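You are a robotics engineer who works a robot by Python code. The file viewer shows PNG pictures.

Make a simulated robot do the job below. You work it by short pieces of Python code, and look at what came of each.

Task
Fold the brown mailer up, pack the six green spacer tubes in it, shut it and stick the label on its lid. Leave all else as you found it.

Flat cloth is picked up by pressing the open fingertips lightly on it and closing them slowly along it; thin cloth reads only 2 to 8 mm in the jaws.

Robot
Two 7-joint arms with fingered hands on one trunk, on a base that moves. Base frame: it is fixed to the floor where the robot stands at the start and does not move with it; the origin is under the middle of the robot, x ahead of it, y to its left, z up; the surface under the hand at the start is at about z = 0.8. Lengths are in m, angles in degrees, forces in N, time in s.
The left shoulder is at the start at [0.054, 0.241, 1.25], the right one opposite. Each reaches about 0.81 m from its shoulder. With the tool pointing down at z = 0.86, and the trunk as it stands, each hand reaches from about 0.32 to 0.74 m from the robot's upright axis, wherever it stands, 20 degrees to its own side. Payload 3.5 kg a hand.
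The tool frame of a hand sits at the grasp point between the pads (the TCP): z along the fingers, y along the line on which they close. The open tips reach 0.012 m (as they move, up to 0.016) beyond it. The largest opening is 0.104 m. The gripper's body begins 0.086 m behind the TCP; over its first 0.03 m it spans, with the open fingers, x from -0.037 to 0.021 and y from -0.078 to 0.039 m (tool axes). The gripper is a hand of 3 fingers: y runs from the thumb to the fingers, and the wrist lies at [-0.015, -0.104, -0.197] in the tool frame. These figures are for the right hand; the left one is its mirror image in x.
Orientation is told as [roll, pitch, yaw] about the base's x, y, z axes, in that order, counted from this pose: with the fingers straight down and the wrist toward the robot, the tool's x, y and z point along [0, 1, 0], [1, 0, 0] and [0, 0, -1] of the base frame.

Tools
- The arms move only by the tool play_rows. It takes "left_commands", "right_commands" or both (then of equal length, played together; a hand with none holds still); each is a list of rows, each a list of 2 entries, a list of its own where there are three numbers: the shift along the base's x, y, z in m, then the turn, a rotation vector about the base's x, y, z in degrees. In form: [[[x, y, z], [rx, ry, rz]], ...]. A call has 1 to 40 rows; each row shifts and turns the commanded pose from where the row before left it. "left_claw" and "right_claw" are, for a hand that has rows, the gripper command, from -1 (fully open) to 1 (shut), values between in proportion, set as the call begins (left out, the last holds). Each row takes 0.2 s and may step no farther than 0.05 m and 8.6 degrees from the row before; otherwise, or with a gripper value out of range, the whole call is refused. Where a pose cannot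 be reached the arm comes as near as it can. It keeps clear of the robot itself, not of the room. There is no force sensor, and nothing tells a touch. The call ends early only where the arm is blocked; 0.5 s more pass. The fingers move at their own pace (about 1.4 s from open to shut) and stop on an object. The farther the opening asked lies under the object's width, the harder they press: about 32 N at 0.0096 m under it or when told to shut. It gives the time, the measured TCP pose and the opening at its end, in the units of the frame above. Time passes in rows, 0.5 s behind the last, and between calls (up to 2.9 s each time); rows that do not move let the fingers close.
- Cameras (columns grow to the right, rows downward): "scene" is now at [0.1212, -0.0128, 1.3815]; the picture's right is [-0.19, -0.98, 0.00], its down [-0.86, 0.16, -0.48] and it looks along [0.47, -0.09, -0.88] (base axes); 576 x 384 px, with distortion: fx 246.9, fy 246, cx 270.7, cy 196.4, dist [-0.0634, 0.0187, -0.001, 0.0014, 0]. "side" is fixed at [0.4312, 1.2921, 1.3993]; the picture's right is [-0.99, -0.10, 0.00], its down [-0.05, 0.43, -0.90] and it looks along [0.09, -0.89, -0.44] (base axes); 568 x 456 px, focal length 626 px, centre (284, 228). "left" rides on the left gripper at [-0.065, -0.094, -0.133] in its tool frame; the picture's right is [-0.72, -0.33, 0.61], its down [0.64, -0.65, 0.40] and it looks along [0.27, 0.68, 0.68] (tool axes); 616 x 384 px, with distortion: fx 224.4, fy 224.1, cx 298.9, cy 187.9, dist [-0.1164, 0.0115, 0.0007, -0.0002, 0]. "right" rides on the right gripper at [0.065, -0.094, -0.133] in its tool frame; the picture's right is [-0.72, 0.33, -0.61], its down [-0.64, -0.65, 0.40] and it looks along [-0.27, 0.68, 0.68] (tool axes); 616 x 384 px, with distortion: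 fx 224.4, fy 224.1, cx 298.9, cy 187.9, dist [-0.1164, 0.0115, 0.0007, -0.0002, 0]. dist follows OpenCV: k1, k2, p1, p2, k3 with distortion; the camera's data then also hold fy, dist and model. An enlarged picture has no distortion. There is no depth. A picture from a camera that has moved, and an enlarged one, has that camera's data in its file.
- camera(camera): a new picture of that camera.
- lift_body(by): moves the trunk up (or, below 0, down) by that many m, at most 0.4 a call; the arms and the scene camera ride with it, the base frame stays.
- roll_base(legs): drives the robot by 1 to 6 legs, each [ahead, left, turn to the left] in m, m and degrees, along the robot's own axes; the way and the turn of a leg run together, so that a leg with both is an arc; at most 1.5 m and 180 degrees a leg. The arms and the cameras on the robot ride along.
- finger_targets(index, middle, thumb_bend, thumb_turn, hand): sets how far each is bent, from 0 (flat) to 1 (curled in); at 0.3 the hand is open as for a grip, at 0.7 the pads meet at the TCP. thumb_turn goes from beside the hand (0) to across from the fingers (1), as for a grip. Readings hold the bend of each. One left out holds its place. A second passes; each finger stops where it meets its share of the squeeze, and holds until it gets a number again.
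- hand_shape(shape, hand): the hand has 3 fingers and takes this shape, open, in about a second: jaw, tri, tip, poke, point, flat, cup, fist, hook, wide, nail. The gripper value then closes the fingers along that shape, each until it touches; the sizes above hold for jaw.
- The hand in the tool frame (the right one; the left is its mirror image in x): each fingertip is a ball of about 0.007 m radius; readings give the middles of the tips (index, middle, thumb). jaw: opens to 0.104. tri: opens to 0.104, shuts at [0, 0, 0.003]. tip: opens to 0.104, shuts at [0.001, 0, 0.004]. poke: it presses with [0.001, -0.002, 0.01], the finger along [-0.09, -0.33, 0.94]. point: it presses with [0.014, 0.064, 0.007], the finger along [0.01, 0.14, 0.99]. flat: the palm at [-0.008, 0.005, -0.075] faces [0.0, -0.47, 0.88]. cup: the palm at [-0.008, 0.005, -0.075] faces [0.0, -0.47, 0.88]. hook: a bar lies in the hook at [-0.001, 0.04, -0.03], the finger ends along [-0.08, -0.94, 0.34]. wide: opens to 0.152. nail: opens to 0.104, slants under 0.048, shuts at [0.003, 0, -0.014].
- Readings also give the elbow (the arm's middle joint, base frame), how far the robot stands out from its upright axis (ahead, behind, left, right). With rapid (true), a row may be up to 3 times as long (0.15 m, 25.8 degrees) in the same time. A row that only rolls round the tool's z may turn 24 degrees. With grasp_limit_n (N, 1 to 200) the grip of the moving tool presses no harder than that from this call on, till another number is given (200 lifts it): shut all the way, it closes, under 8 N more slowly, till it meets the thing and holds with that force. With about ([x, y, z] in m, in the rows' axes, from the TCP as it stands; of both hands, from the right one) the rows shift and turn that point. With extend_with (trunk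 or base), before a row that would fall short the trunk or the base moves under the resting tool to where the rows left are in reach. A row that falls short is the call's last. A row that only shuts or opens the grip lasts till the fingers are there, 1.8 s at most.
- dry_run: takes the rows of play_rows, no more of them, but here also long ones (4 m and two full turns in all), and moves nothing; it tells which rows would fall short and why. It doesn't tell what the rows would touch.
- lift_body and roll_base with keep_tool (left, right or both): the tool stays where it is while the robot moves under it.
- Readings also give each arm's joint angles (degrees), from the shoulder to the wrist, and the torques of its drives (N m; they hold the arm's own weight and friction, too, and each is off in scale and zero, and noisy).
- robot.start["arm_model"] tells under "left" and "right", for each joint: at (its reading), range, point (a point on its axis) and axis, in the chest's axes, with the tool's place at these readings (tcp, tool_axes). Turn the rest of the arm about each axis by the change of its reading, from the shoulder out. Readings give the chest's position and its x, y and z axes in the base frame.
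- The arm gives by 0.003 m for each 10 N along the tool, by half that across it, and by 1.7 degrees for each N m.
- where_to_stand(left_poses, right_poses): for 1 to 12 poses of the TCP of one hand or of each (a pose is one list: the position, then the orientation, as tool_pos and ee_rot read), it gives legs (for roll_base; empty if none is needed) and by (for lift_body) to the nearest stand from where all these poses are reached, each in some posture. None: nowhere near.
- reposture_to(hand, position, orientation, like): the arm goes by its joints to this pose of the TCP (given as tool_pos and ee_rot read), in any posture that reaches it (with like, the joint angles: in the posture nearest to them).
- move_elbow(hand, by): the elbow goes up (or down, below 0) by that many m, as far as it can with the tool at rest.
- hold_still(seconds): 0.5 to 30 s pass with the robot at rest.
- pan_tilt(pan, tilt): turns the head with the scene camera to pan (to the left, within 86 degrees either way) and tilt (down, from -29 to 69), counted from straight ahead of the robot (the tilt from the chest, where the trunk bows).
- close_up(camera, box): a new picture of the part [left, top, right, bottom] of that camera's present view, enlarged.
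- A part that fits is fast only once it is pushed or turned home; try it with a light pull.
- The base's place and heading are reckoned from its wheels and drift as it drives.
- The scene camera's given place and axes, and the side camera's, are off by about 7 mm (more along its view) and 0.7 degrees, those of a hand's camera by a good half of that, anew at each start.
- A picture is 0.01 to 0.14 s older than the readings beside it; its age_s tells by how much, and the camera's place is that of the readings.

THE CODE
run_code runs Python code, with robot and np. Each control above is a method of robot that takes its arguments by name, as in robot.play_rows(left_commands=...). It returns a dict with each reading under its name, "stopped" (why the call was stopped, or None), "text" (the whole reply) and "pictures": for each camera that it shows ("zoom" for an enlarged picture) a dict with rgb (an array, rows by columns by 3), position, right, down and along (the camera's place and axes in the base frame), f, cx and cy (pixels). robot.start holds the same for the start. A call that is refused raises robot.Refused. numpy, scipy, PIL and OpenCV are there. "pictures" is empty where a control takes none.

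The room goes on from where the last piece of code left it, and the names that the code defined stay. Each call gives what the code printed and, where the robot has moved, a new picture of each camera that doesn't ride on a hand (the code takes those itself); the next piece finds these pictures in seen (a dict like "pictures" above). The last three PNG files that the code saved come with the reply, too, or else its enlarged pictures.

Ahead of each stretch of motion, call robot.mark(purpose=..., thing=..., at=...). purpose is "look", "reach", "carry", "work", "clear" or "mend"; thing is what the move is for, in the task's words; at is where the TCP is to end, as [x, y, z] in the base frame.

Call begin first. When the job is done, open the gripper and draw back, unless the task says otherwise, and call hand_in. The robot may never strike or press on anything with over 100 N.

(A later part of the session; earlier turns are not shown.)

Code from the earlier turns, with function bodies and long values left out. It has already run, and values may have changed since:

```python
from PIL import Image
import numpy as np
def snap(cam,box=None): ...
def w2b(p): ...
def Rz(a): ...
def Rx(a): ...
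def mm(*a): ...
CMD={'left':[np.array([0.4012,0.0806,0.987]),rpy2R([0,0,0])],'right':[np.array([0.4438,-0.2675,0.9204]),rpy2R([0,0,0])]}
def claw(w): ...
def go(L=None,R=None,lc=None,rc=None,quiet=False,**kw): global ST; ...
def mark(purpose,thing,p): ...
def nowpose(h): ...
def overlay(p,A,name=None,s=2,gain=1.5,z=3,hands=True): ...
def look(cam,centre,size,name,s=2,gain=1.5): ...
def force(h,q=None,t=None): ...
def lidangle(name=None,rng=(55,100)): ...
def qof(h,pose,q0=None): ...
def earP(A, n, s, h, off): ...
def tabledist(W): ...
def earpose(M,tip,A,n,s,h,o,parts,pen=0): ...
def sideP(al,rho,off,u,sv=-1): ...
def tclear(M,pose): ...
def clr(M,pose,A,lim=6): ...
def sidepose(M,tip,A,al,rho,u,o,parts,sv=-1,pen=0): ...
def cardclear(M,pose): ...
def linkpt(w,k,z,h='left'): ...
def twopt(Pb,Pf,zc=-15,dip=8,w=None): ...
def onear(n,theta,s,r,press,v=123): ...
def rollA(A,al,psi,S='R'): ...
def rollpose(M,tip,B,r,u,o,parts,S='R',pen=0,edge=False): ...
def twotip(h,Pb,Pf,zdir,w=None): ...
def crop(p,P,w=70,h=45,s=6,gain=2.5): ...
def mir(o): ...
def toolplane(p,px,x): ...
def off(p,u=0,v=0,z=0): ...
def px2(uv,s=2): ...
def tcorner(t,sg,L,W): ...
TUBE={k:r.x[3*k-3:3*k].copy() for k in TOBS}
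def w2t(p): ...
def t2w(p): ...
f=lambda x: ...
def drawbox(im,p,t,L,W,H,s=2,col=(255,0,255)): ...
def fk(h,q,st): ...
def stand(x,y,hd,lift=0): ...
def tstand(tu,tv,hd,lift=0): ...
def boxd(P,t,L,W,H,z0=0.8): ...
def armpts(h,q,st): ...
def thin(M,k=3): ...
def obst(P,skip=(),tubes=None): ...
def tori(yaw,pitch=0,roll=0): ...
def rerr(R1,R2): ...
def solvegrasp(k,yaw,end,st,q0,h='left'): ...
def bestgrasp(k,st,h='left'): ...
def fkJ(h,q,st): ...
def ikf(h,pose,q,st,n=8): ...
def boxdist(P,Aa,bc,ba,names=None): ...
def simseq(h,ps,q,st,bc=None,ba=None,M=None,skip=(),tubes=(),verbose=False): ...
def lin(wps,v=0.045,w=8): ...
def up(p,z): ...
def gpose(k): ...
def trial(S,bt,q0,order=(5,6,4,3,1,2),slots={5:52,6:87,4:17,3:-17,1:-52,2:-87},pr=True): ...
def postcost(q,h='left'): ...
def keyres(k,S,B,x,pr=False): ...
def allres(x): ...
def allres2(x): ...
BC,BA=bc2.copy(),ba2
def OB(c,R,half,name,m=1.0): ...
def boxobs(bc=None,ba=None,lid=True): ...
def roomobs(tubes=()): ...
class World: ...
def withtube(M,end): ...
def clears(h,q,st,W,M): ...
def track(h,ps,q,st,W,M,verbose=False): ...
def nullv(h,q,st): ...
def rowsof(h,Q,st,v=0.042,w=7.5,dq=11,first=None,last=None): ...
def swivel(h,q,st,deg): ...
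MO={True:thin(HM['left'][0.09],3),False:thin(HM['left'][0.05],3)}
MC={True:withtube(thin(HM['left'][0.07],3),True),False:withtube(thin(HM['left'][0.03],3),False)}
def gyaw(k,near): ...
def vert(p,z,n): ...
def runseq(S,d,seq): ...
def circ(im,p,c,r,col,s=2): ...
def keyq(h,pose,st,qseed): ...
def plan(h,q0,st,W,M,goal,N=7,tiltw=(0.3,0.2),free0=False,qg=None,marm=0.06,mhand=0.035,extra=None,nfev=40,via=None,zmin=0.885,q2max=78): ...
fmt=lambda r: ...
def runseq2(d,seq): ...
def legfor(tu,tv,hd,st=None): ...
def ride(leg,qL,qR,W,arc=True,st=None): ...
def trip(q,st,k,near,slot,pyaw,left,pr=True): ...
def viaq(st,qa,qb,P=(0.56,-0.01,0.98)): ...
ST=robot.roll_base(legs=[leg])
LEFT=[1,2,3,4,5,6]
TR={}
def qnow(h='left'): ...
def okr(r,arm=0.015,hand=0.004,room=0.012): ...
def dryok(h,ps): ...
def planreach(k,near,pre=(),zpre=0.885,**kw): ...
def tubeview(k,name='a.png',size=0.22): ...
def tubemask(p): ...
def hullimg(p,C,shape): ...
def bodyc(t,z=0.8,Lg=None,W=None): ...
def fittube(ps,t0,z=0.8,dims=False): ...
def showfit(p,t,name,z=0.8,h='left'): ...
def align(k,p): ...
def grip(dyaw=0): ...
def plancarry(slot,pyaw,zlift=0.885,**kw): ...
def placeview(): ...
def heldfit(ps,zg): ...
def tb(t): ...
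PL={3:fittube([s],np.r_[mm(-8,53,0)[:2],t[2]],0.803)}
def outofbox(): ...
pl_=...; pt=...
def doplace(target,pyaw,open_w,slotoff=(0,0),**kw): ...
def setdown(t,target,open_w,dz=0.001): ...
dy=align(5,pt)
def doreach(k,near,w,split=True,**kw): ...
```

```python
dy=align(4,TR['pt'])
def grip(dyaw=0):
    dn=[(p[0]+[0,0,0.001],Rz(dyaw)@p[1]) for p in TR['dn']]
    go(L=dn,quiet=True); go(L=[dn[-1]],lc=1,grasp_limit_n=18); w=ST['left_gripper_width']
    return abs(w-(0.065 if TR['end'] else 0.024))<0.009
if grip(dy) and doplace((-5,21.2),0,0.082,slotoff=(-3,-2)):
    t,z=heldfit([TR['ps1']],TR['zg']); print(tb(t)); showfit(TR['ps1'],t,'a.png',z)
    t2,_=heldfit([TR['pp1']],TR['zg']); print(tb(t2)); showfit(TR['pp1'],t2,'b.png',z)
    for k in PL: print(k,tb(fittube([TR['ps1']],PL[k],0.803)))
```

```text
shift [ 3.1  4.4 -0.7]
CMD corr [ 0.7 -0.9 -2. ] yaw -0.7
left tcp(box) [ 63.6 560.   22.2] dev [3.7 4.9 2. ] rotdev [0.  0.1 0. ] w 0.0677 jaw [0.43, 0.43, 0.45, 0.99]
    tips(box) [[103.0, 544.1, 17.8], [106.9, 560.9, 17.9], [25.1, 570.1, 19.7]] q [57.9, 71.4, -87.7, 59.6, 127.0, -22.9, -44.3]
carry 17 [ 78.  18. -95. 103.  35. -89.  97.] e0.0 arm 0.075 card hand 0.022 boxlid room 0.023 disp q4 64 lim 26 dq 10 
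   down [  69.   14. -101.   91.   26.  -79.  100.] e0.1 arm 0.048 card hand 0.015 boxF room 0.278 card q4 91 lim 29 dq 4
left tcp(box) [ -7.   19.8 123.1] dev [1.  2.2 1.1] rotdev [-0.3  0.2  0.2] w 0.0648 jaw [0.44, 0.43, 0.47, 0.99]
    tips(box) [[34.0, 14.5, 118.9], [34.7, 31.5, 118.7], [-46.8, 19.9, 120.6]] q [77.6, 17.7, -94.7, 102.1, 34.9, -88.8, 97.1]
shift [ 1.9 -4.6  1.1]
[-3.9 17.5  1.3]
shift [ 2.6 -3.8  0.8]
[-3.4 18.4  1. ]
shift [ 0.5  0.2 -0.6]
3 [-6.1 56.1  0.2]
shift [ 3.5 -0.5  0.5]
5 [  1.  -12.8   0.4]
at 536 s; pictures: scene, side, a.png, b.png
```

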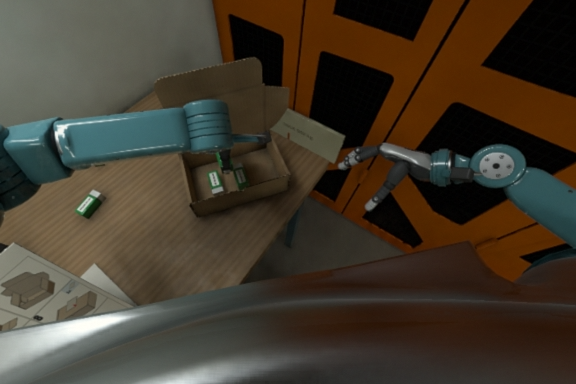

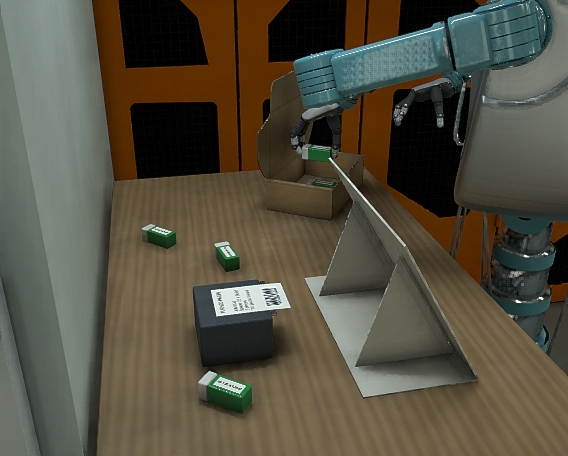

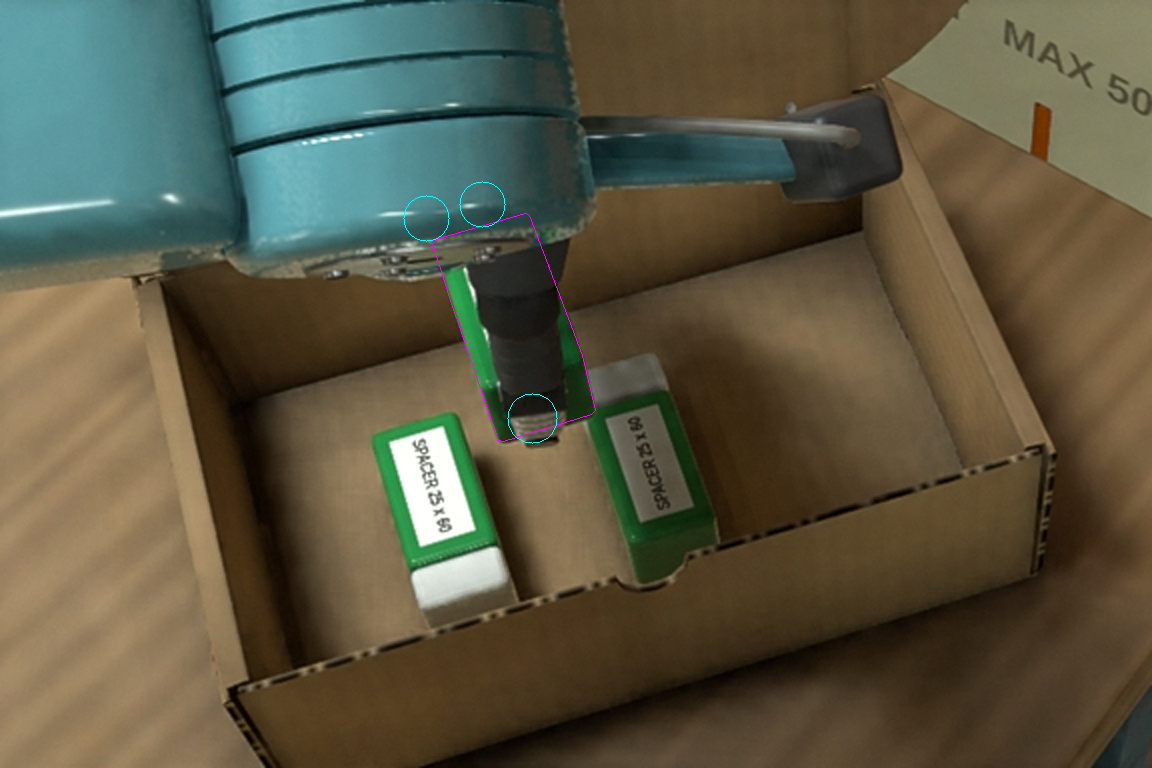

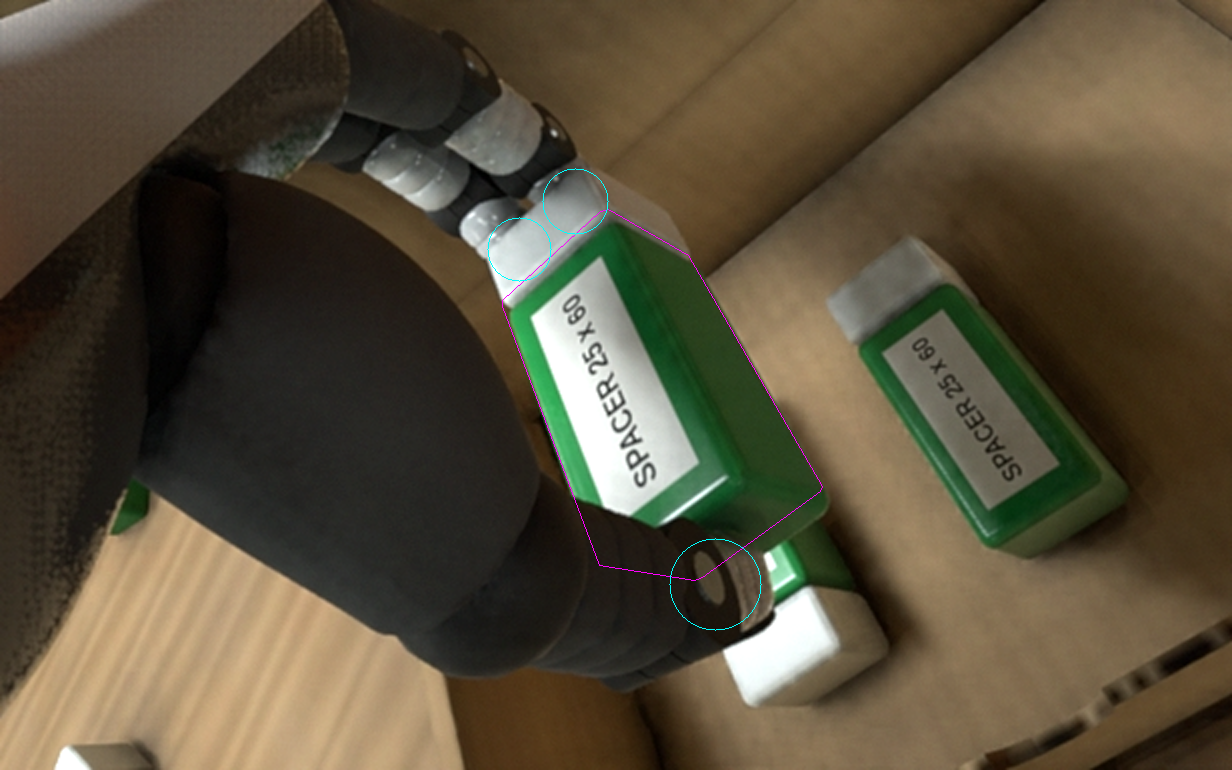

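```python
t=np.r_[mm(-6,18.3,0)[:2],t[2]-0.3]
if setdown(t,(-5,21.6),0.084):
    planreach(6,-39,pre=outofbox(),marm=0.07)
    W=World(roomobs([1,2])+boxobs()); track('left',TR['ps']+TR['dn'],qnow(),ST,W,MO[True],verbose=True)
```

```text
left tcp(box) [-4.  25.1 24.9] dev [3.  4.2 1. ] rotdev [0.  0.1 0.1] w 0.0648 jaw [0.44, 0.43, 0.47, 0.99]
    tips(box) [[36.9, 19.0, 20.6], [37.8, 36.0, 20.6], [-43.8, 26.0, 22.4]] q [68.4, 15.9, -100.3, 90.9, 25.1, -77.5, 98.4]
z above grasp height+3mm 0.9 [-2.8  1.6  2. ]
shift [ 26.2 -14.1  -9.8]
placed [24.1 15.5 -9.7]
6 yaw -39 end tilt [-0. -2.] 23 [ 42.  96. -97.  56.  12.  40.  85.] e0.1 arm 0.048 card hand 0.009 boxF room 0.023 disp q4 56 lim 22 dq 11 
   down [  36.   83. -104.   41.   29.   44.   76.] e0.1 arm 0.047 card hand 0.034 disp room 0.034 disp q4 41 lim 39 dq 8
[ 0.437 -0.267  0.835] [  69.   16. -100.   92.   26.  -79.   99.] e0.0 card 0.048 boxF 0.009
[ 0.437 -0.267  0.868] [ 72.  17. -98.  97.  29. -83.  98.] e0.1 card 0.059 boxF 0.009
[ 0.437 -0.267  0.905] [ 75.  18. -96. 101.  32. -87.  96.] e0.0 card 0.073 boxlid 0.015
[ 0.457 -0.231  0.909] [ 76.  26. -94. 107.  36. -85.  95.] e0.0 card 0.067 boxlid 0.017
[ 0.475 -0.195  0.916] [ 76.  35. -93. 113.  39. -82.  93.] e0.0 card 0.073 boxdust 0.022
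[ 0.496 -0.16   0.922] [ 76.  44. -92. 118.  42. -79.  92.] e0.0 card 0.073 boxdust 0.025
[ 0.521 -0.127  0.926] [ 75.  53. -90. 121.  43. -74.  92.] e0.0 card 0.072 boxdust 0.03
[ 0.547 -0.096  0.929] [ 74.  61. -89. 122.  45. -70.  92.] e0.0 card 0.071 boxdust 0.053
[ 0.575 -0.065  0.932] [ 74.  68. -88. 121.  47. -65.  91.] e0.0 card 0.072 card 0.084
[ 0.602 -0.035  0.934] [ 73.  74. -88. 120.  50. -61.  89.] e0.0 card 0.072 card 0.073
[ 0.63  -0.005  0.933] [ 73.  79. -88. 118.  50. -57.  87.] e0.0 card 0.073 card 0.069
[0.658 0.026 0.93 ] [ 71.  83. -89. 116.  48. -51.  86.] e0.0 card 0.071 card 0.068
[0.683 0.058 0.925] [ 69.  88. -90. 114.  43. -43.  85.] e0.0 card 0.07 card 0.071
[0.703 0.089 0.922] [ 67.  92. -92. 110.  39. -33.  85.] e0.0 card 0.071 card 0.075
[0.718 0.117 0.922] [ 66.  95. -94. 107.  37. -22.  85.] e0.0 card 0.07 disp 0.076
[0.73  0.145 0.924] [ 66.  98. -97. 103.  34. -11.  86.] e0.0 card 0.071 disp 0.054
[0.741 0.174 0.928] [ 64. 100. -98.  97.  33.  -1.  84.] e0.0 card 0.074 disp 0.04
[0.749 0.205 0.931] [ 57. 101. -94.  91.  29.  11.  84.] e0.0 card 0.081 label 0.038
[0.754 0.242 0.929] [ 52. 101. -92.  83.  22.  21.  86.] e0.0 card 0.089 label 0.035
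[0.753 0.282 0.92 ] [ 48. 100. -92.  75.  17.  29.  87.] e0.0 card 0.093 disp 0.03
[0.751 0.322 0.908] [ 46.  99. -93.  68.  14.  34.  87.] e0.0 card 0.093 disp 0.035
[0.748 0.361 0.896] [ 44.  98. -95.  62.  12.  37.  86.] e0.0 card 0.092 disp 0.023
[0.743 0.4   0.885] [ 42.  96. -97.  56.  12.  40.  85.] e0.0 card 0.091 disp 0.038
[0.743 0.4   0.857] [  41.   91. -101.   50.   19.   41.   80.] e0.0 card 0.075 disp 0.034
[0.743 0.4   0.835] [  39.   86. -103.   45.   25.   43.   77.] e0.0 card 0.059 disp 0.034
[0.743 0.4   0.823] [  37.   84. -104.   42.   28.   44.   76.] e0.1 card 0.05 disp 0.034
[0.743 0.4   0.819] [  36.   83. -104.   41.   29.   44.   76.] e0.0 card 0.047 disp 0.034
at 539 s; pictures: scene, side, b.png
```

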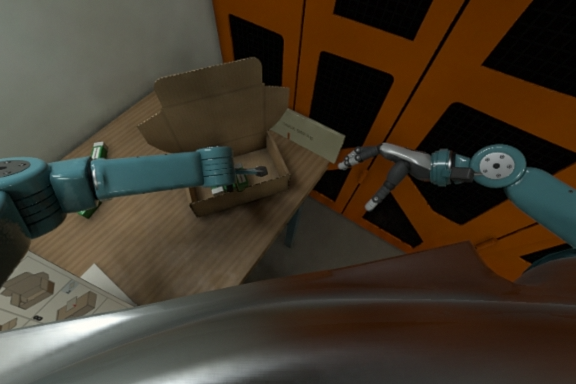

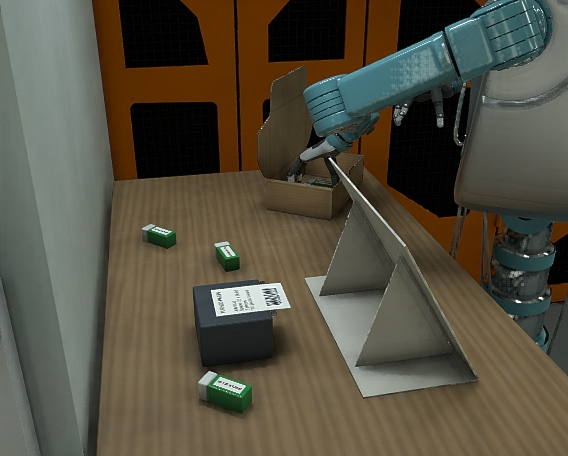

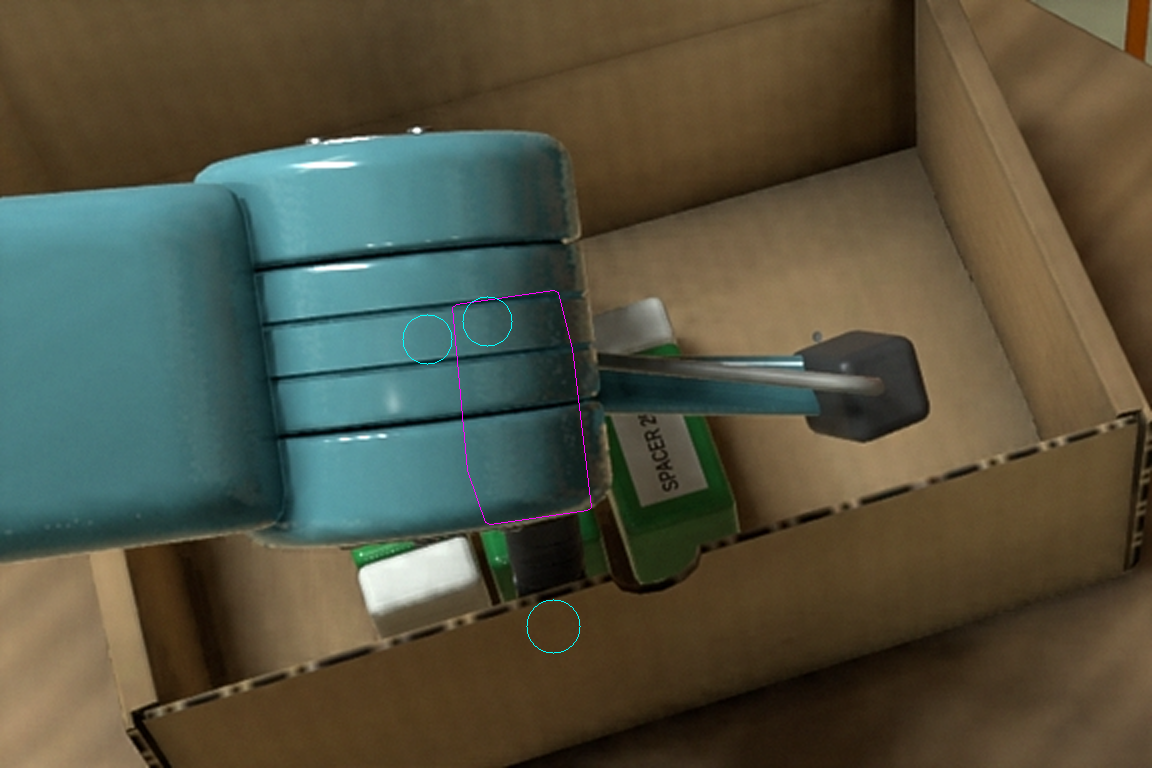

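```python
PL[4]=np.r_[mm(-5,21.6,0)[:2],BA]
Qp=track('left',TR['ps'],qnow(),ST,W,MO[True])[2]
if TR['ok'] and dryok('left',TR['ps']+TR['dn']):
    mark('reach','green spacer tube',TR['dn'][-1][0]); go(L=TR['ps'][:19]); print(Qp[18].round(0))
    qa,r,_=track('left',TR['ps'][19:]+TR['dn'],qnow(),ST,W,MO[True]); print(qa.round(0),fmt(r))
    pLab3=snap('left'); Image.fromarray(overlay(pLab3,None)).save('c.png')
    if okr(r):
        go(L=TR['ps'][19:],lc=claw(0.09)); TR['pt']=tubeview(6); t=fittube([TR['pt']],TUBE[6]); showfit(TR['pt'],t,'a.png')
        pLab4=snap('left'); Image.fromarray(overlay(pLab4,None)).save('b.png')
```

```text
left tcp(box) [-34.4 619.4 129.1] dev [ 1.8 -0.3 -0.3] rotdev [-0.   0.2 -0.2] w 0.0832 jaw [0.38, 0.38, 0.38, 0.98]
    tips(box) [[13.8, 616.2, 138.6], [14.4, 632.6, 132.9], [-82.2, 615.2, 115.1]] q [43.9, 100.9, -85.8, 82.6, 25.2, 21.9, 84.3]
[ 52. 101. -92.  83.  22.  21.  86.]
[ 31.  83. -96.  41.  26.  44.  77.] e0.1 arm 0.046 card hand 0.023 disp room 0.023 disp q4 41 lim 39 dq 8
left tcp(box) [-134.7  744.9   84.6] dev [-0.   1.3 -0.6] rotdev [-0.  -0.  -0.2] w 0.0892 jaw [0.35, 0.36, 0.36, 0.98]
    tips(box) [[-83.4, 734.7, 80.4], [-81.7, 752.4, 79.3], [-188.2, 748.9, 81.9]] q [33.0, 96.1, -90.1, 55.7, 14.4, 40.2, 84.1]
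shift [ 1.7  4.8 -0.5]
at 544 s; pictures: scene, side, c.png, a.png, b.png
```

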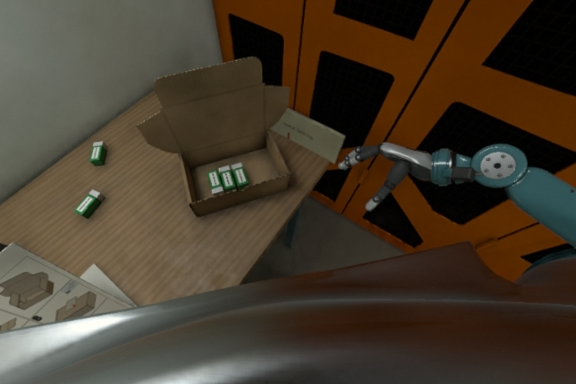

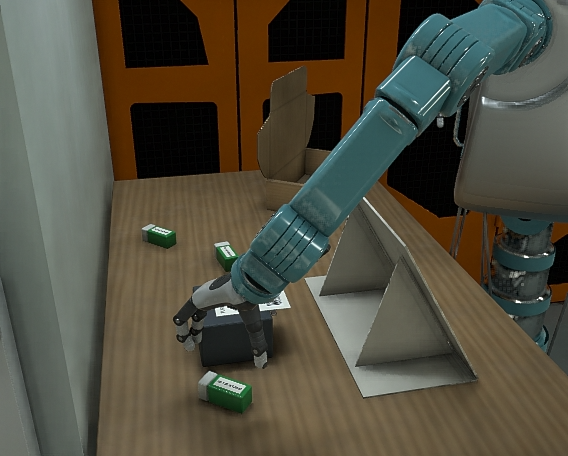

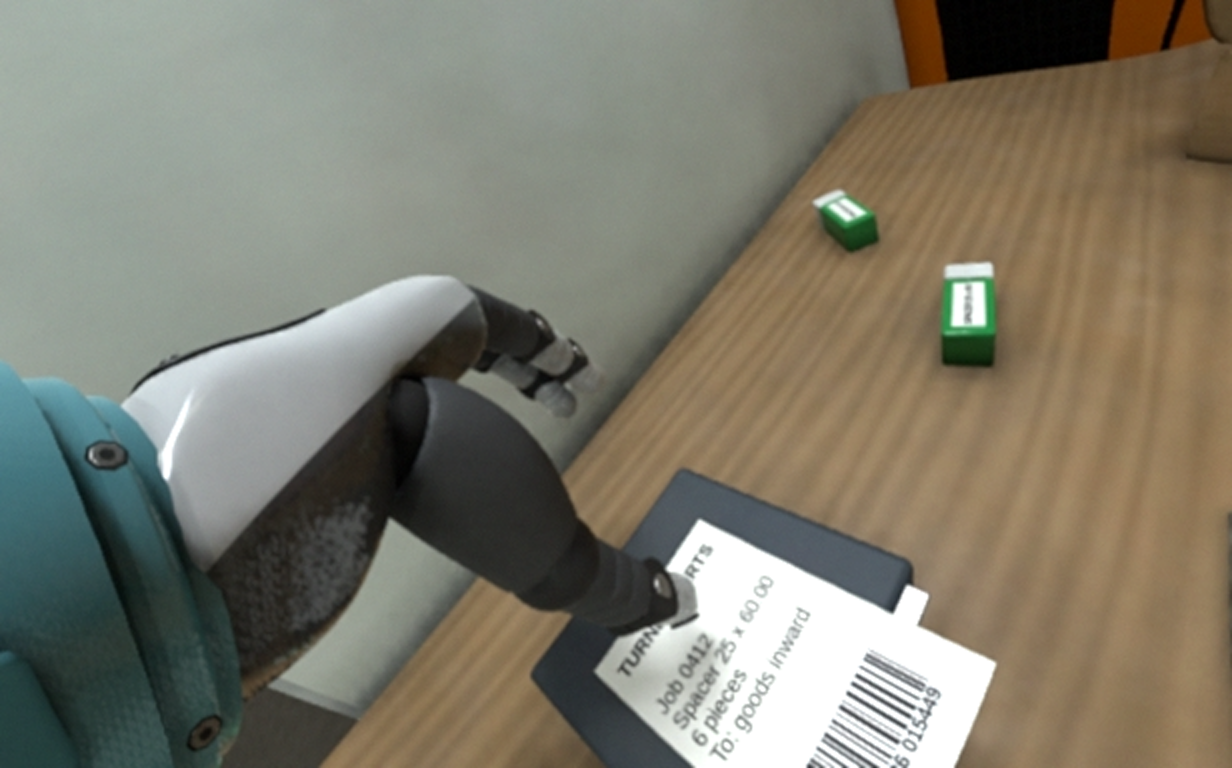

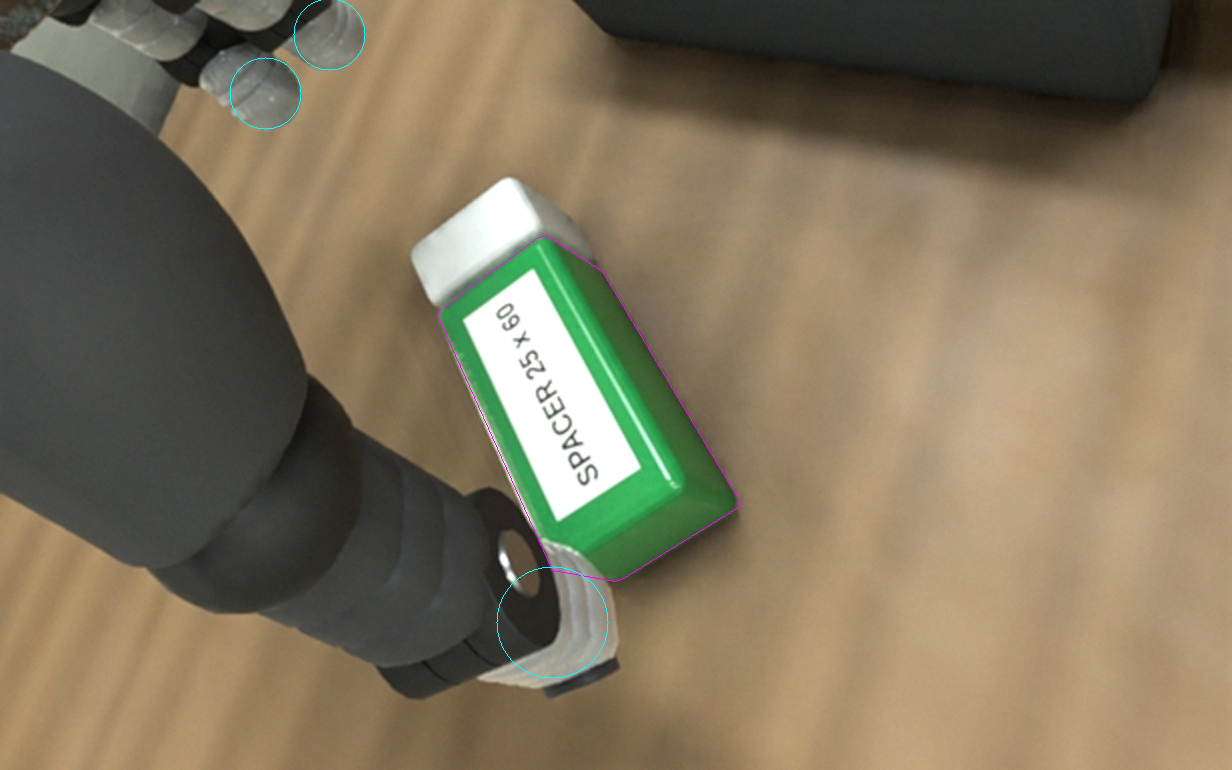

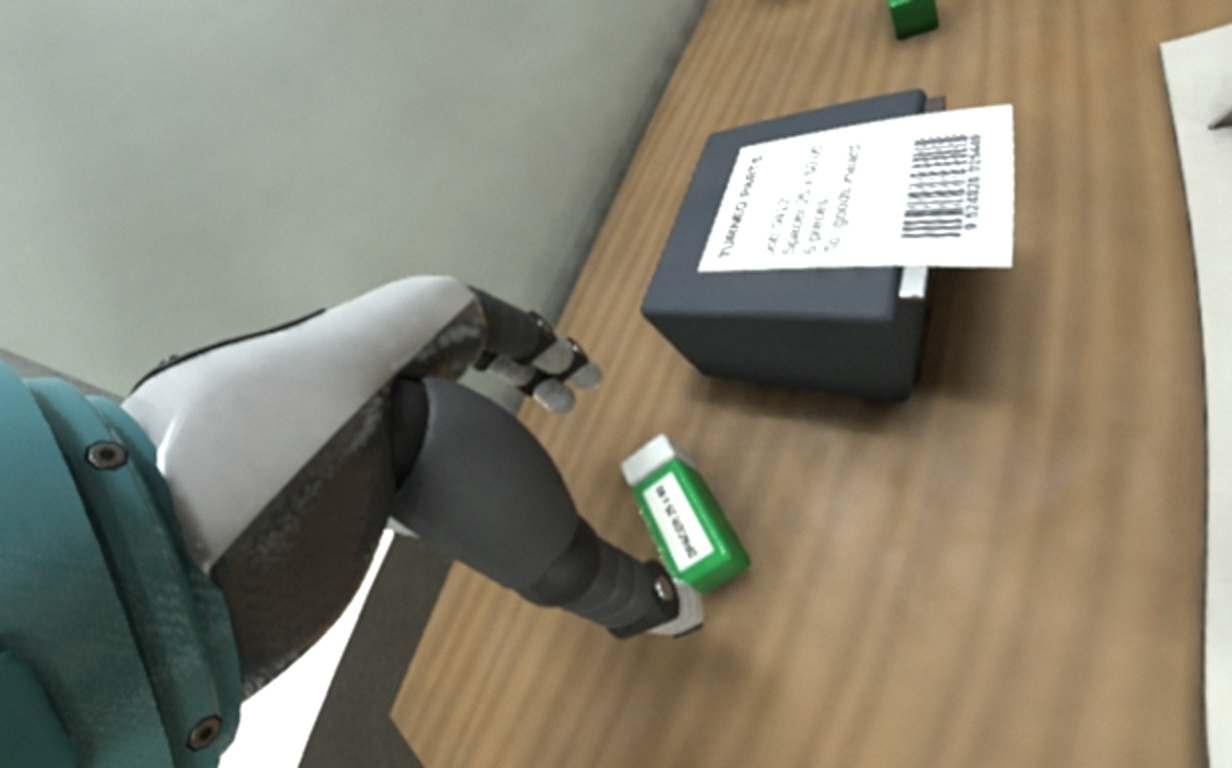

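```python
pLab5=look('left',np.array([0.53,0.445,0.87]),0.16,'a.png',gain=1.3); pLab6=look('side',np.array([0.53,0.445,0.87]),0.16,'b.png',gain=1.3); LabPose4=(nowpose('left'),ST)
dy=align(6,TR['pt']); print(grip(dy))
sb=look('scene',mm(0,0,40),0.3,'c.png',gain=1.8)
for k in PL: PL[k]=fittube([sb],PL[k],0.803); print(k,tb(PL[k]))
for slot in ((-8,87),(-8,-49)): plancarry(slot,0,marm=0.07)
```

```text
shift [ 1.7  4.8 -0.5]
CMD corr [-2.9 -2.7 -0.6] yaw -0.5
left tcp(box) [-130.8  750.8   22.5] dev [3.9 7.1 2.3] rotdev [-0. -0. -0.] w 0.0663 jaw [0.44, 0.44, 0.45, 0.99]
    tips(box) [[-91.3, 741.6, 19.0], [-88.9, 758.4, 17.8], [-172.4, 753.6, 19.7]] q [29.0, 81.3, -92.9, 35.8, 22.3, 46.7, 79.6]
True
shift [ 0.2  0.1 -0.5]
3 [-6.3 55.9  0.3]
shift [-0.4  0.2  0.2]
5 [ -3.  -13.3   0.1]
shift [ 7.6 -1.5 -0.7]
4 [ 2.7 22.4 -0.7]
carry 29 [ 75.  32. -92. 114.  32. -85.  96.] e0.1 arm 0.054 card hand 0.015 boxdust room 0.020 disp q4 44 lim 30 dq 11 
   down [ 65.  29. -98. 102.  20. -75.  99.] e0.1 arm 0.015 card hand 0.008 boxL room 0.205 card q4 102 lim 33 dq 4
carry 27 [ 73.   7. -89.  91.  31. -89.  95.] e0.1 arm 0.051 card hand 0.022 disp room 0.022 disp q4 44 lim 24 dq 11 
   down [ 65.   4. -96.  78.  23. -77.  97.] e0.1 arm 0.082 card hand 0.015 boxF room 0.333 card q4 78 lim 27 dq 4
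at 546 s; pictures: scene, side, a.png, b.png, c.png
```

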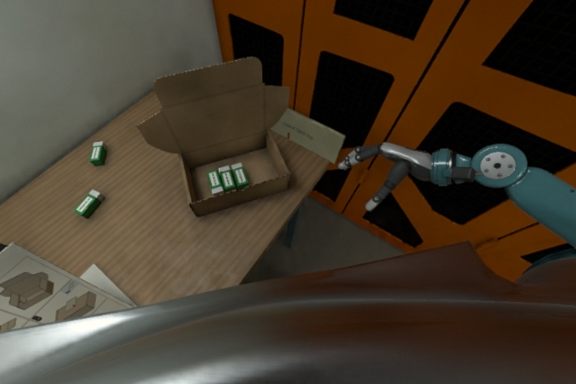

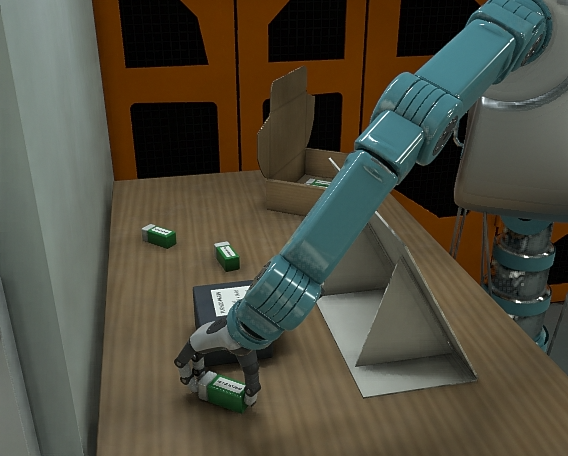

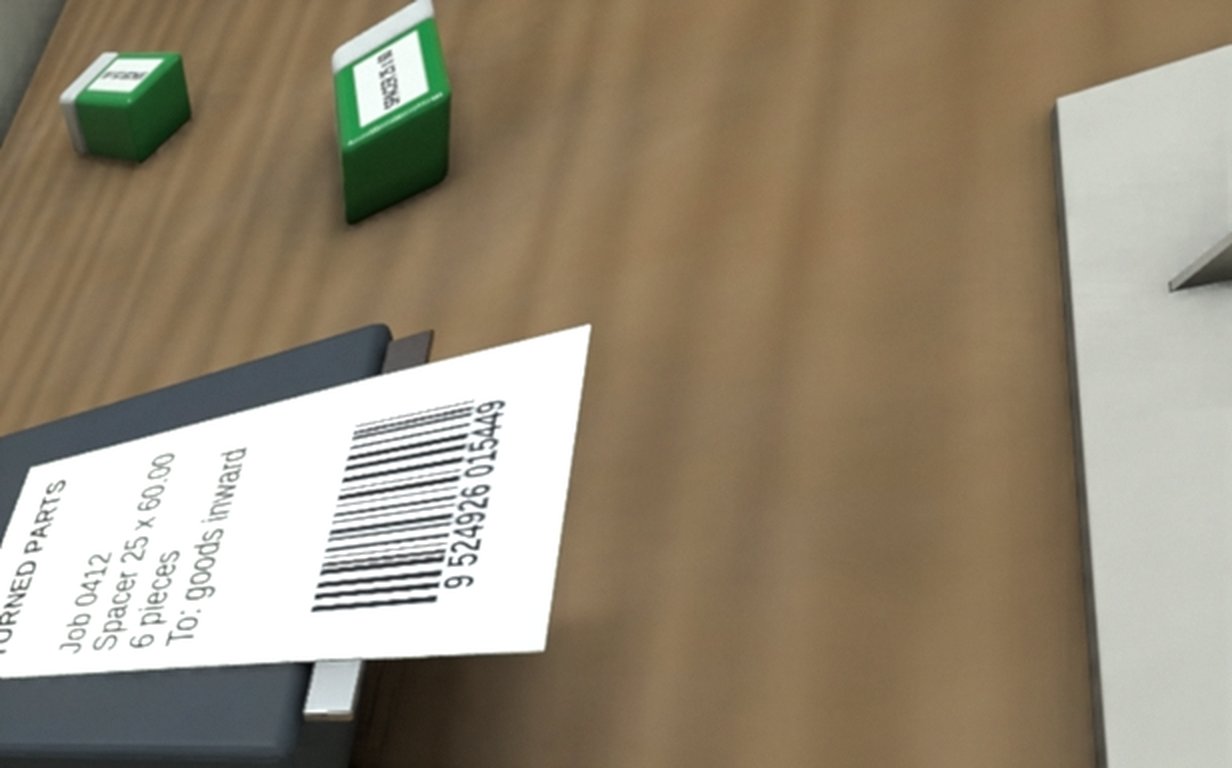

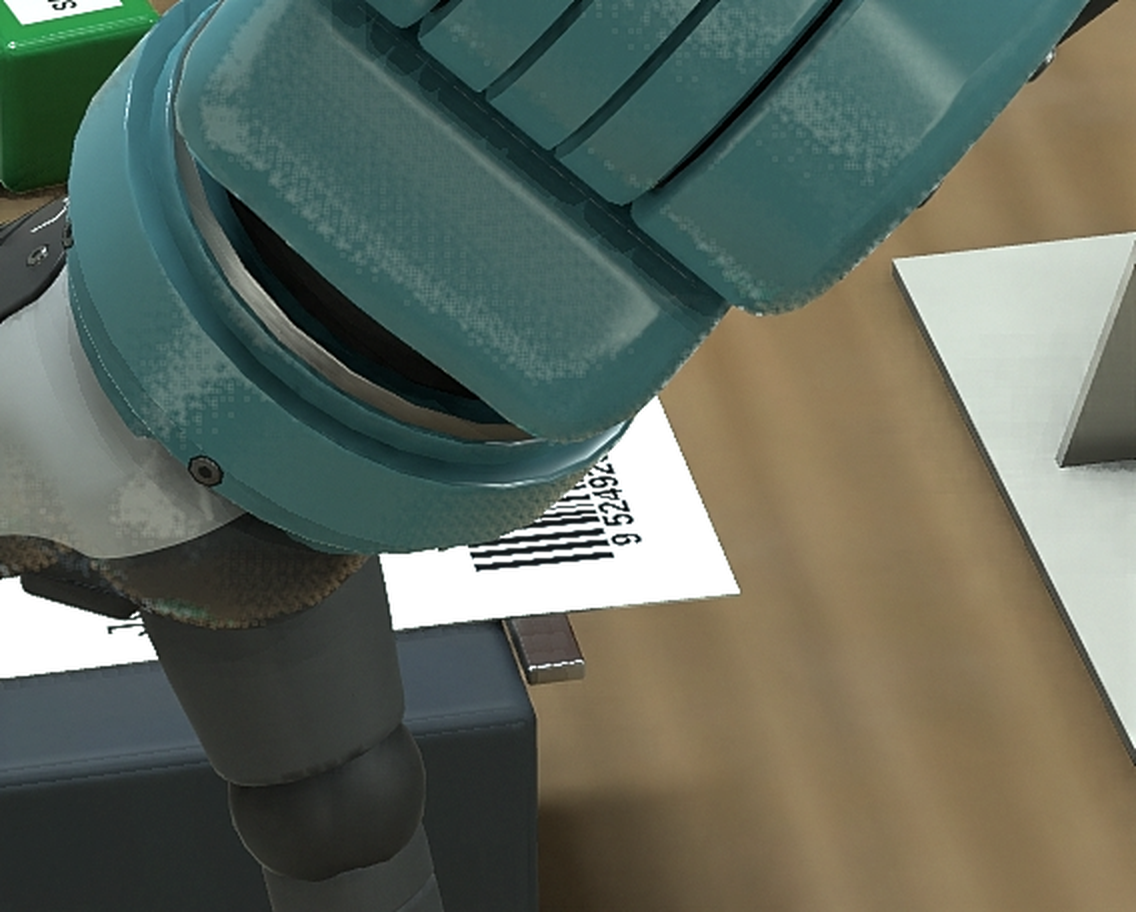

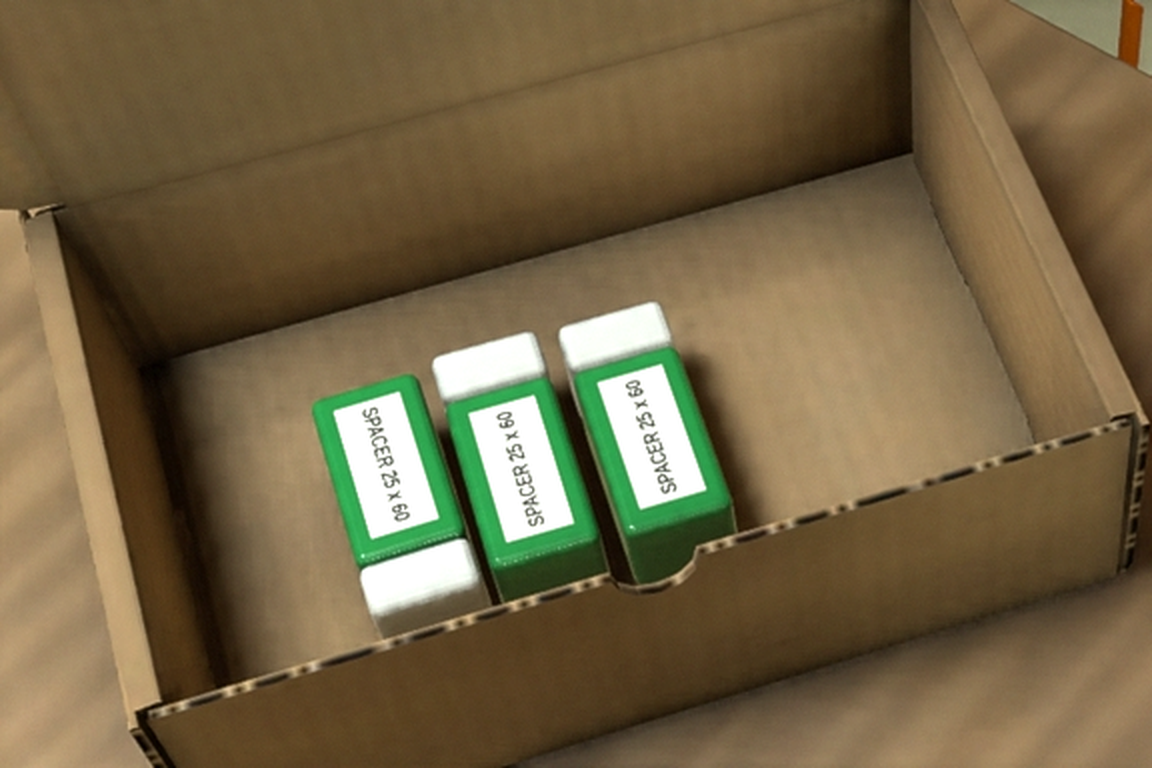

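```python
def doplace2(target,stop=None,slotoff=(-2,-2),**kw):
    TR['zg']=(ST['left_tool_pos'][2]+nowpose('left')[0][2]+fk('left',qnow(),ST)[0][2])/3
    if not(plancarry((target[0]+slotoff[0],target[1]+slotoff[1]),0,**kw) and dryok('left',TR['cs']+TR['pd'])): print('NOT OK'); return False
    mark('carry','green spacer tube',TR['pd'][-1][0]); W=World(roomobs([j for j in LEFT if j!=TR['k']])+boxobs())
    if stop:
        go(L=TR['cs'][:stop]); qa,r,_=track('left',TR['cs'][stop:]+TR['pd'],qnow(),ST,W,MC[True]); print(qa.round(0),fmt(r))
        if not okr(r,hand=0.003): return False
    go(L=TR['cs'][stop or 0:]); qa,r,_=track('left',TR['pd'],qnow(),ST,W,MC[True]); print(qa.round(0),fmt(r))
    TR['ps1']=look('scene',mm(0,0,60),0.36,None); TR['pp1']=look('left',np.array(ST['left_tool_pos']),0.2,None)
    t,z=heldfit([TR['ps1']],TR['zg']); showfit(TR['ps1'],t,'a.png',z); t2,_=heldfit([TR['pp1']],TR['zg']); showfit(TR['pp1'],t2,'c.png',z)
    u=(w2b(np.array(ST['left_tool_pos']))[0]+w2b(nowpose('left')[0])[0])*500; print('held',tb(t),tb(t2),round(u,1))
    TR['held']=np.r_[mm(u,(tb(t)[1]+tb(t2)[1])/2,0)[:2],(t[2]+t2[2])/2]
    return okr(r,hand=0.003) and abs(tb(t)[1]-tb(t2)[1])<3.5 and abs(tb(t)[2]-tb(t2)[2])<3 and np.abs(tb(TR['held'])-[*target,0]).max()<10
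plancarry((-7,-50),0,marm=0.07); Qp=track('left',TR['cs'],qnow(),ST,W,MC[True])[2]; i6=[i for i,q in enumerate(Qp) if q[5]<-20][0]; print(i6,Qp[i6].round(0))
if doplace2((-5,-48),stop=i6+1,marm=0.07): setdown(TR['held'],(-5,-48.5),0.084)
```

```text
carry 27 [ 74.   6. -90.  91.  32. -89.  95.] e0.1 arm 0.052 card hand 0.021 boxlid room 0.022 disp q4 44 lim 24 dq 11 
   down [ 65.   4. -96.  78.  24. -77.  98.] e0.1 arm 0.084 card hand 0.016 boxF room 0.334 card q4 78 lim 27 dq 4
13 [ 47.  94. -75. 107.  61. -26.  92.]
carry 27 [ 74.   6. -90.  91.  32. -89.  95.] e0.1 arm 0.052 card hand 0.021 boxlid room 0.022 disp q4 44 lim 24 dq 11 
   down [ 65.   4. -96.  78.  24. -77.  98.] e0.1 arm 0.084 card hand 0.016 boxF room 0.334 card q4 78 lim 27 dq 4
left tcp(box) [ -7.3 465.7 109.3] dev [4.1 6.  0.7] rotdev [0.1 0.2 0.3] w 0.0645 jaw [0.44, 0.44, 0.47, 0.99]
    tips(box) [[27.4, 483.4, 97.7], [16.0, 494.9, 88.4], [-37.9, 440.3, 118.1]] q [0.7, 95.2, -32.6, 104.8, 61.8, -22.2, 94.5]
[ 53.   2. -80.  76.  11. -79.  85.] e0.1 arm -0.014 card hand 0.016 boxF room 0.072 card q4 76 lim 14 dq 17
at 550 s; pictures: scene, side
```

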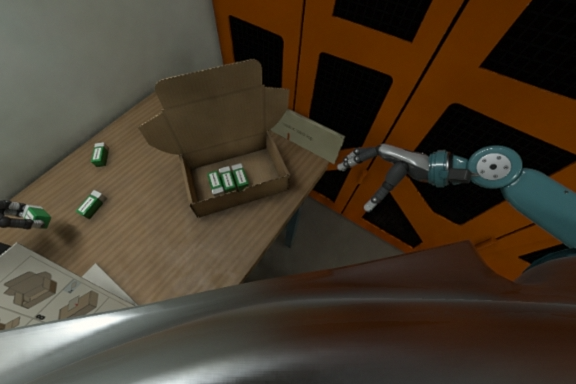

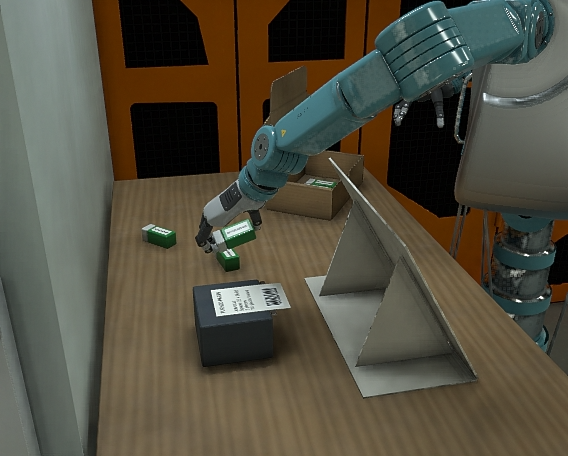

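```python
W=World(roomobs([1,2])+boxobs()); g2=TR['g2']; qp=keyq('left',g2(0),ST,[74,6,-92,91,32,-89,95]); print(ST['left_elbow'])
res=[]
for d in (0,-20,20,-40,40):
    q=swivel('left',qnow(),ST,d)
    Q,_,c=plan('left',q,ST,W,MC[True],g2,qg=qp,via=[keyq('left',fk('left',[70,62,-88,118,45,-68,92],ST)[:2],ST,[70,62,-88,118,45,-68,92])],marm=0.075,q2max=100); ps=rowsof('left',Q,ST,first=CMD['left'],last=g2(0))
    qa,r,_=track('left',ps+TR['pd'],q,ST,W,MC[True]); print(d,q.round(0),fk('left',q,ST)[2][3].round(3),len(ps),'c%.0f'%c,qa.round(0),fmt(r)); res.append(ps)
```

```text
[0.3461, 0.5152, 1.2623]
0 [  1.  95. -33. 105.  62. -22.  94.] [0.345 0.515 1.266] 32 c380 [ 66.   3. -98.  76.  25. -75.  99.] e0.1 arm 0.070 card hand 0.016 boxF room 0.073 card q4 76 lim 13 dq 11
-20 [ 15.  94. -46. 105.  63. -24.  92.] [0.341 0.518 1.259] 26 c336 [ 64.   3. -96.  76.  23. -76.  97.] e0.1 arm 0.068 card hand 0.016 boxF room 0.074 card q4 76 lim 13 dq 11
20 [-14.  99. -22. 105.  59. -19. 100.] [0.355 0.508 1.28 ] 39 c934 [ 66.   3. -98.  76.  25. -75.  99.] e0.1 arm 0.062 card hand -0.020 boxlid room 0.061 card q4 76 lim 12 dq 8
-40 [ 30.  93. -59. 105.  63. -25.  91.] [0.338 0.519 1.255] 21 c285 [ 64.   3. -95.  76.  23. -76.  97.] e0.1 arm 0.069 card hand 0.016 boxF room 0.076 card q4 76 lim 13 dq 11
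40 [-23. 104. -17. 105.  52. -14. 113.] [0.369 0.496 1.3  ] 27 c376 [ 64.   3. -96.  76.  23. -76.  97.] e0.3 arm 0.048 card hand 0.016 boxF room 0.070 card q4 76 lim 12 dq 15
at 550 s; pictures: none, as the robot has not moved
```

```python
track('left',res[0],qnow(),ST,W,MC[True],verbose=True)
for d in (-12,-6,6,12):
    qa,r,_=track('left',res[0]+TR['pd'],swivel('left',qnow(),ST,d),ST,W,MC[True]); print(d,qa.round(0),fmt(r))
qq=np.linspace(qnow(),qp,15)
for q in qq:
    p,R,ca,ch=clears('left',q,ST,W,MC[True]); print(w2t(p).round(3),W.n[ca.argmin()],ca.min().round(3),W.n[ch.argmin()],ch.min().round(3))
```

```text
[0.675 0.09  0.91 ] [  1.  95. -33. 106.  67. -21.  97.] e0.0 card 0.072 T2 0.066
[0.668 0.082 0.913] [  0.  95. -33. 106.  75. -20.  96.] e0.0 card 0.072 T2 0.064
[0.663 0.075 0.917] [  1.  95. -33. 106.  83. -20.  95.] e0.0 card 0.072 T2 0.063
[0.659 0.067 0.922] [  1.  95. -33. 105.  91. -19.  94.] e0.0 card 0.071 T2 0.064
[0.657 0.059 0.927] [  2.  95. -34. 105.  99. -19.  93.] e0.0 card 0.071 T2 0.063
[0.657 0.052 0.933] [  3.  94. -35. 105. 107. -19.  93.] e0.1 card 0.071 T2 0.062
[0.657 0.044 0.939] [  4.  93. -35. 104. 114. -20.  92.] e0.1 card 0.071 T2 0.063
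[0.657 0.035 0.945] [  5.  92. -35. 103. 121. -21.  92.] e0.1 card 0.072 T2 0.063
[0.657 0.024 0.951] [  6.  90. -34. 102. 126. -24.  93.] e0.1 card 0.073 T2 0.065
[0.654 0.009 0.958] [  8.  87. -32. 100. 129. -29.  95.] e0.1 card 0.073 T2 0.071
[ 0.646 -0.008  0.966] [ 11.  82. -32.  98. 129. -37. 100.] e0.0 card 0.072 T2 0.08
[ 0.632 -0.029  0.976] [ 18.  78. -32.  96. 125. -47. 107.] e0.0 card 0.072 card 0.096
[ 0.615 -0.048  0.987] [ 27.  74. -35.  96. 118. -58. 116.] e0.0 card 0.074 card 0.1
[ 0.603 -0.061  0.995] [ 36.  70. -38.  96. 110. -67. 124.] e0.0 card 0.072 boxdust 0.097
[ 0.596 -0.071  1.002] [ 43.  67. -41.  97. 103. -76. 130.] e0.0 card 0.07 boxdust 0.084
[ 0.591 -0.08   1.006] [ 50.  64. -43.  98.  96. -82. 134.] e0.0 card 0.07 boxdust 0.074
[ 0.584 -0.09   1.01 ] [ 55.  60. -46.  99.  91. -88. 136.] e0.0 card 0.071 boxdust 0.065
[ 0.575 -0.102  1.011] [ 59.  56. -49. 100.  86. -93. 136.] e0.0 card 0.072 boxdust 0.057
[ 0.564 -0.113  1.012] [ 62.  53. -51. 101.  82. -97. 134.] e0.0 card 0.072 boxdust 0.054
[ 0.552 -0.125  1.011] [ 64.  49. -54. 102.  79. -99. 132.] e0.1 card 0.073 boxdust 0.055
[ 0.54  -0.137  1.009] [  66.   46.  -57.  103.   75. -101.  129.] e0.1 card 0.073 boxdust 0.052
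[ 0.529 -0.149  1.006] [  68.   43.  -59.  104.   72. -102.  126.] e0.0 card 0.073 boxdust 0.048
[ 0.518 -0.16   1.003] [  69.   40.  -62.  104.   68. -102.  123.] e0.0 card 0.073 boxdust 0.036
[ 0.506 -0.172  0.998] [  70.   38.  -65.  105.   65. -102.  119.] e0.0 card 0.072 boxdust 0.027
[ 0.494 -0.185  0.993] [  72.   35.  -68.  105.   62. -102.  116.] e0.0 card 0.071 boxdust 0.026
[ 0.482 -0.198  0.987] [  73.   31.  -71.  104.   58. -102.  112.] e0.0 card 0.07 boxdust 0.027
[ 0.469 -0.212  0.979] [  74.   27.  -74.  103.   55. -102.  109.] e0.1 card 0.071 boxlid 0.027
[ 0.456 -0.228  0.971] [  75.   23.  -78.  102.   51. -102.  106.] e0.1 card 0.076 boxlid 0.029
[ 0.443 -0.247  0.962] [  76.   18.  -82.   99.   47. -101.  104.] e0.1 card 0.084 boxlid 0.029
[ 0.428 -0.27   0.951] [ 76.  13. -86.  96.  43. -99. 101.] e0.1 card 0.094 boxlid 0.027
[ 0.413 -0.298  0.936] [ 76.   9. -89.  93.  38. -93.  98.] e0.0 card 0.102 boxlid 0.023
[ 0.396 -0.326  0.922] [ 75.   6. -92.  89.  33. -87.  96.] e0.0 card 0.108 boxlid 0.021
-12 [  67.    2. -100.   76.   26.  -74.  100.] e0.1 arm 0.070 card hand 0.016 boxF room 0.073 card q4 76 lim 14 dq 11
-6 [ 66.   3. -99.  76.  25. -75.  99.] e0.1 arm 0.071 card hand 0.016 boxF room 0.073 card q4 76 lim 13 dq 11
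6 [ 66.   3. -98.  76.  24. -75.  98.] e0.1 arm 0.067 card hand 0.016 boxF room 0.073 card q4 76 lim 12 dq 11
12 [ 65.   3. -97.  76.  24. -75.  98.] e0.1 arm 0.064 card hand 0.016 boxF room 0.073 card q4 76 lim 12 dq 11
[0.689 0.101 0.91 ] card 0.076 T2 0.073
[0.675 0.093 0.881] card 0.054 T2 0.046
[0.657 0.075 0.854] card 0.034 T2 0.02
[0.637 0.048 0.831] card 0.013 T2 -0.001
[0.614 0.015 0.812] card -0.004 T2 -0.008
[ 0.59  -0.023  0.8  ] card -0.019 T2 0.015
[ 0.564 -0.063  0.794] card -0.031 T2 0.044
[ 0.539 -0.104  0.794] card -0.041 boxL 0.056
[ 0.514 -0.144  0.799] card -0.035 boxL 0.01
[ 0.49  -0.182  0.81 ] card -0.024 boxL -0.021
[ 0.467 -0.217  0.825] card -0.014 boxL -0.013
[ 0.446 -0.249  0.844] card -0.003 boxF 0.018
[ 0.428 -0.278  0.867] card 0.025 boxF 0.018
[ 0.411 -0.303  0.893] card 0.064 boxlid 0.019
[ 0.396 -0.326  0.922] card 0.105 boxlid 0.021
at 550 s; pictures: none, as the robot has not moved
```

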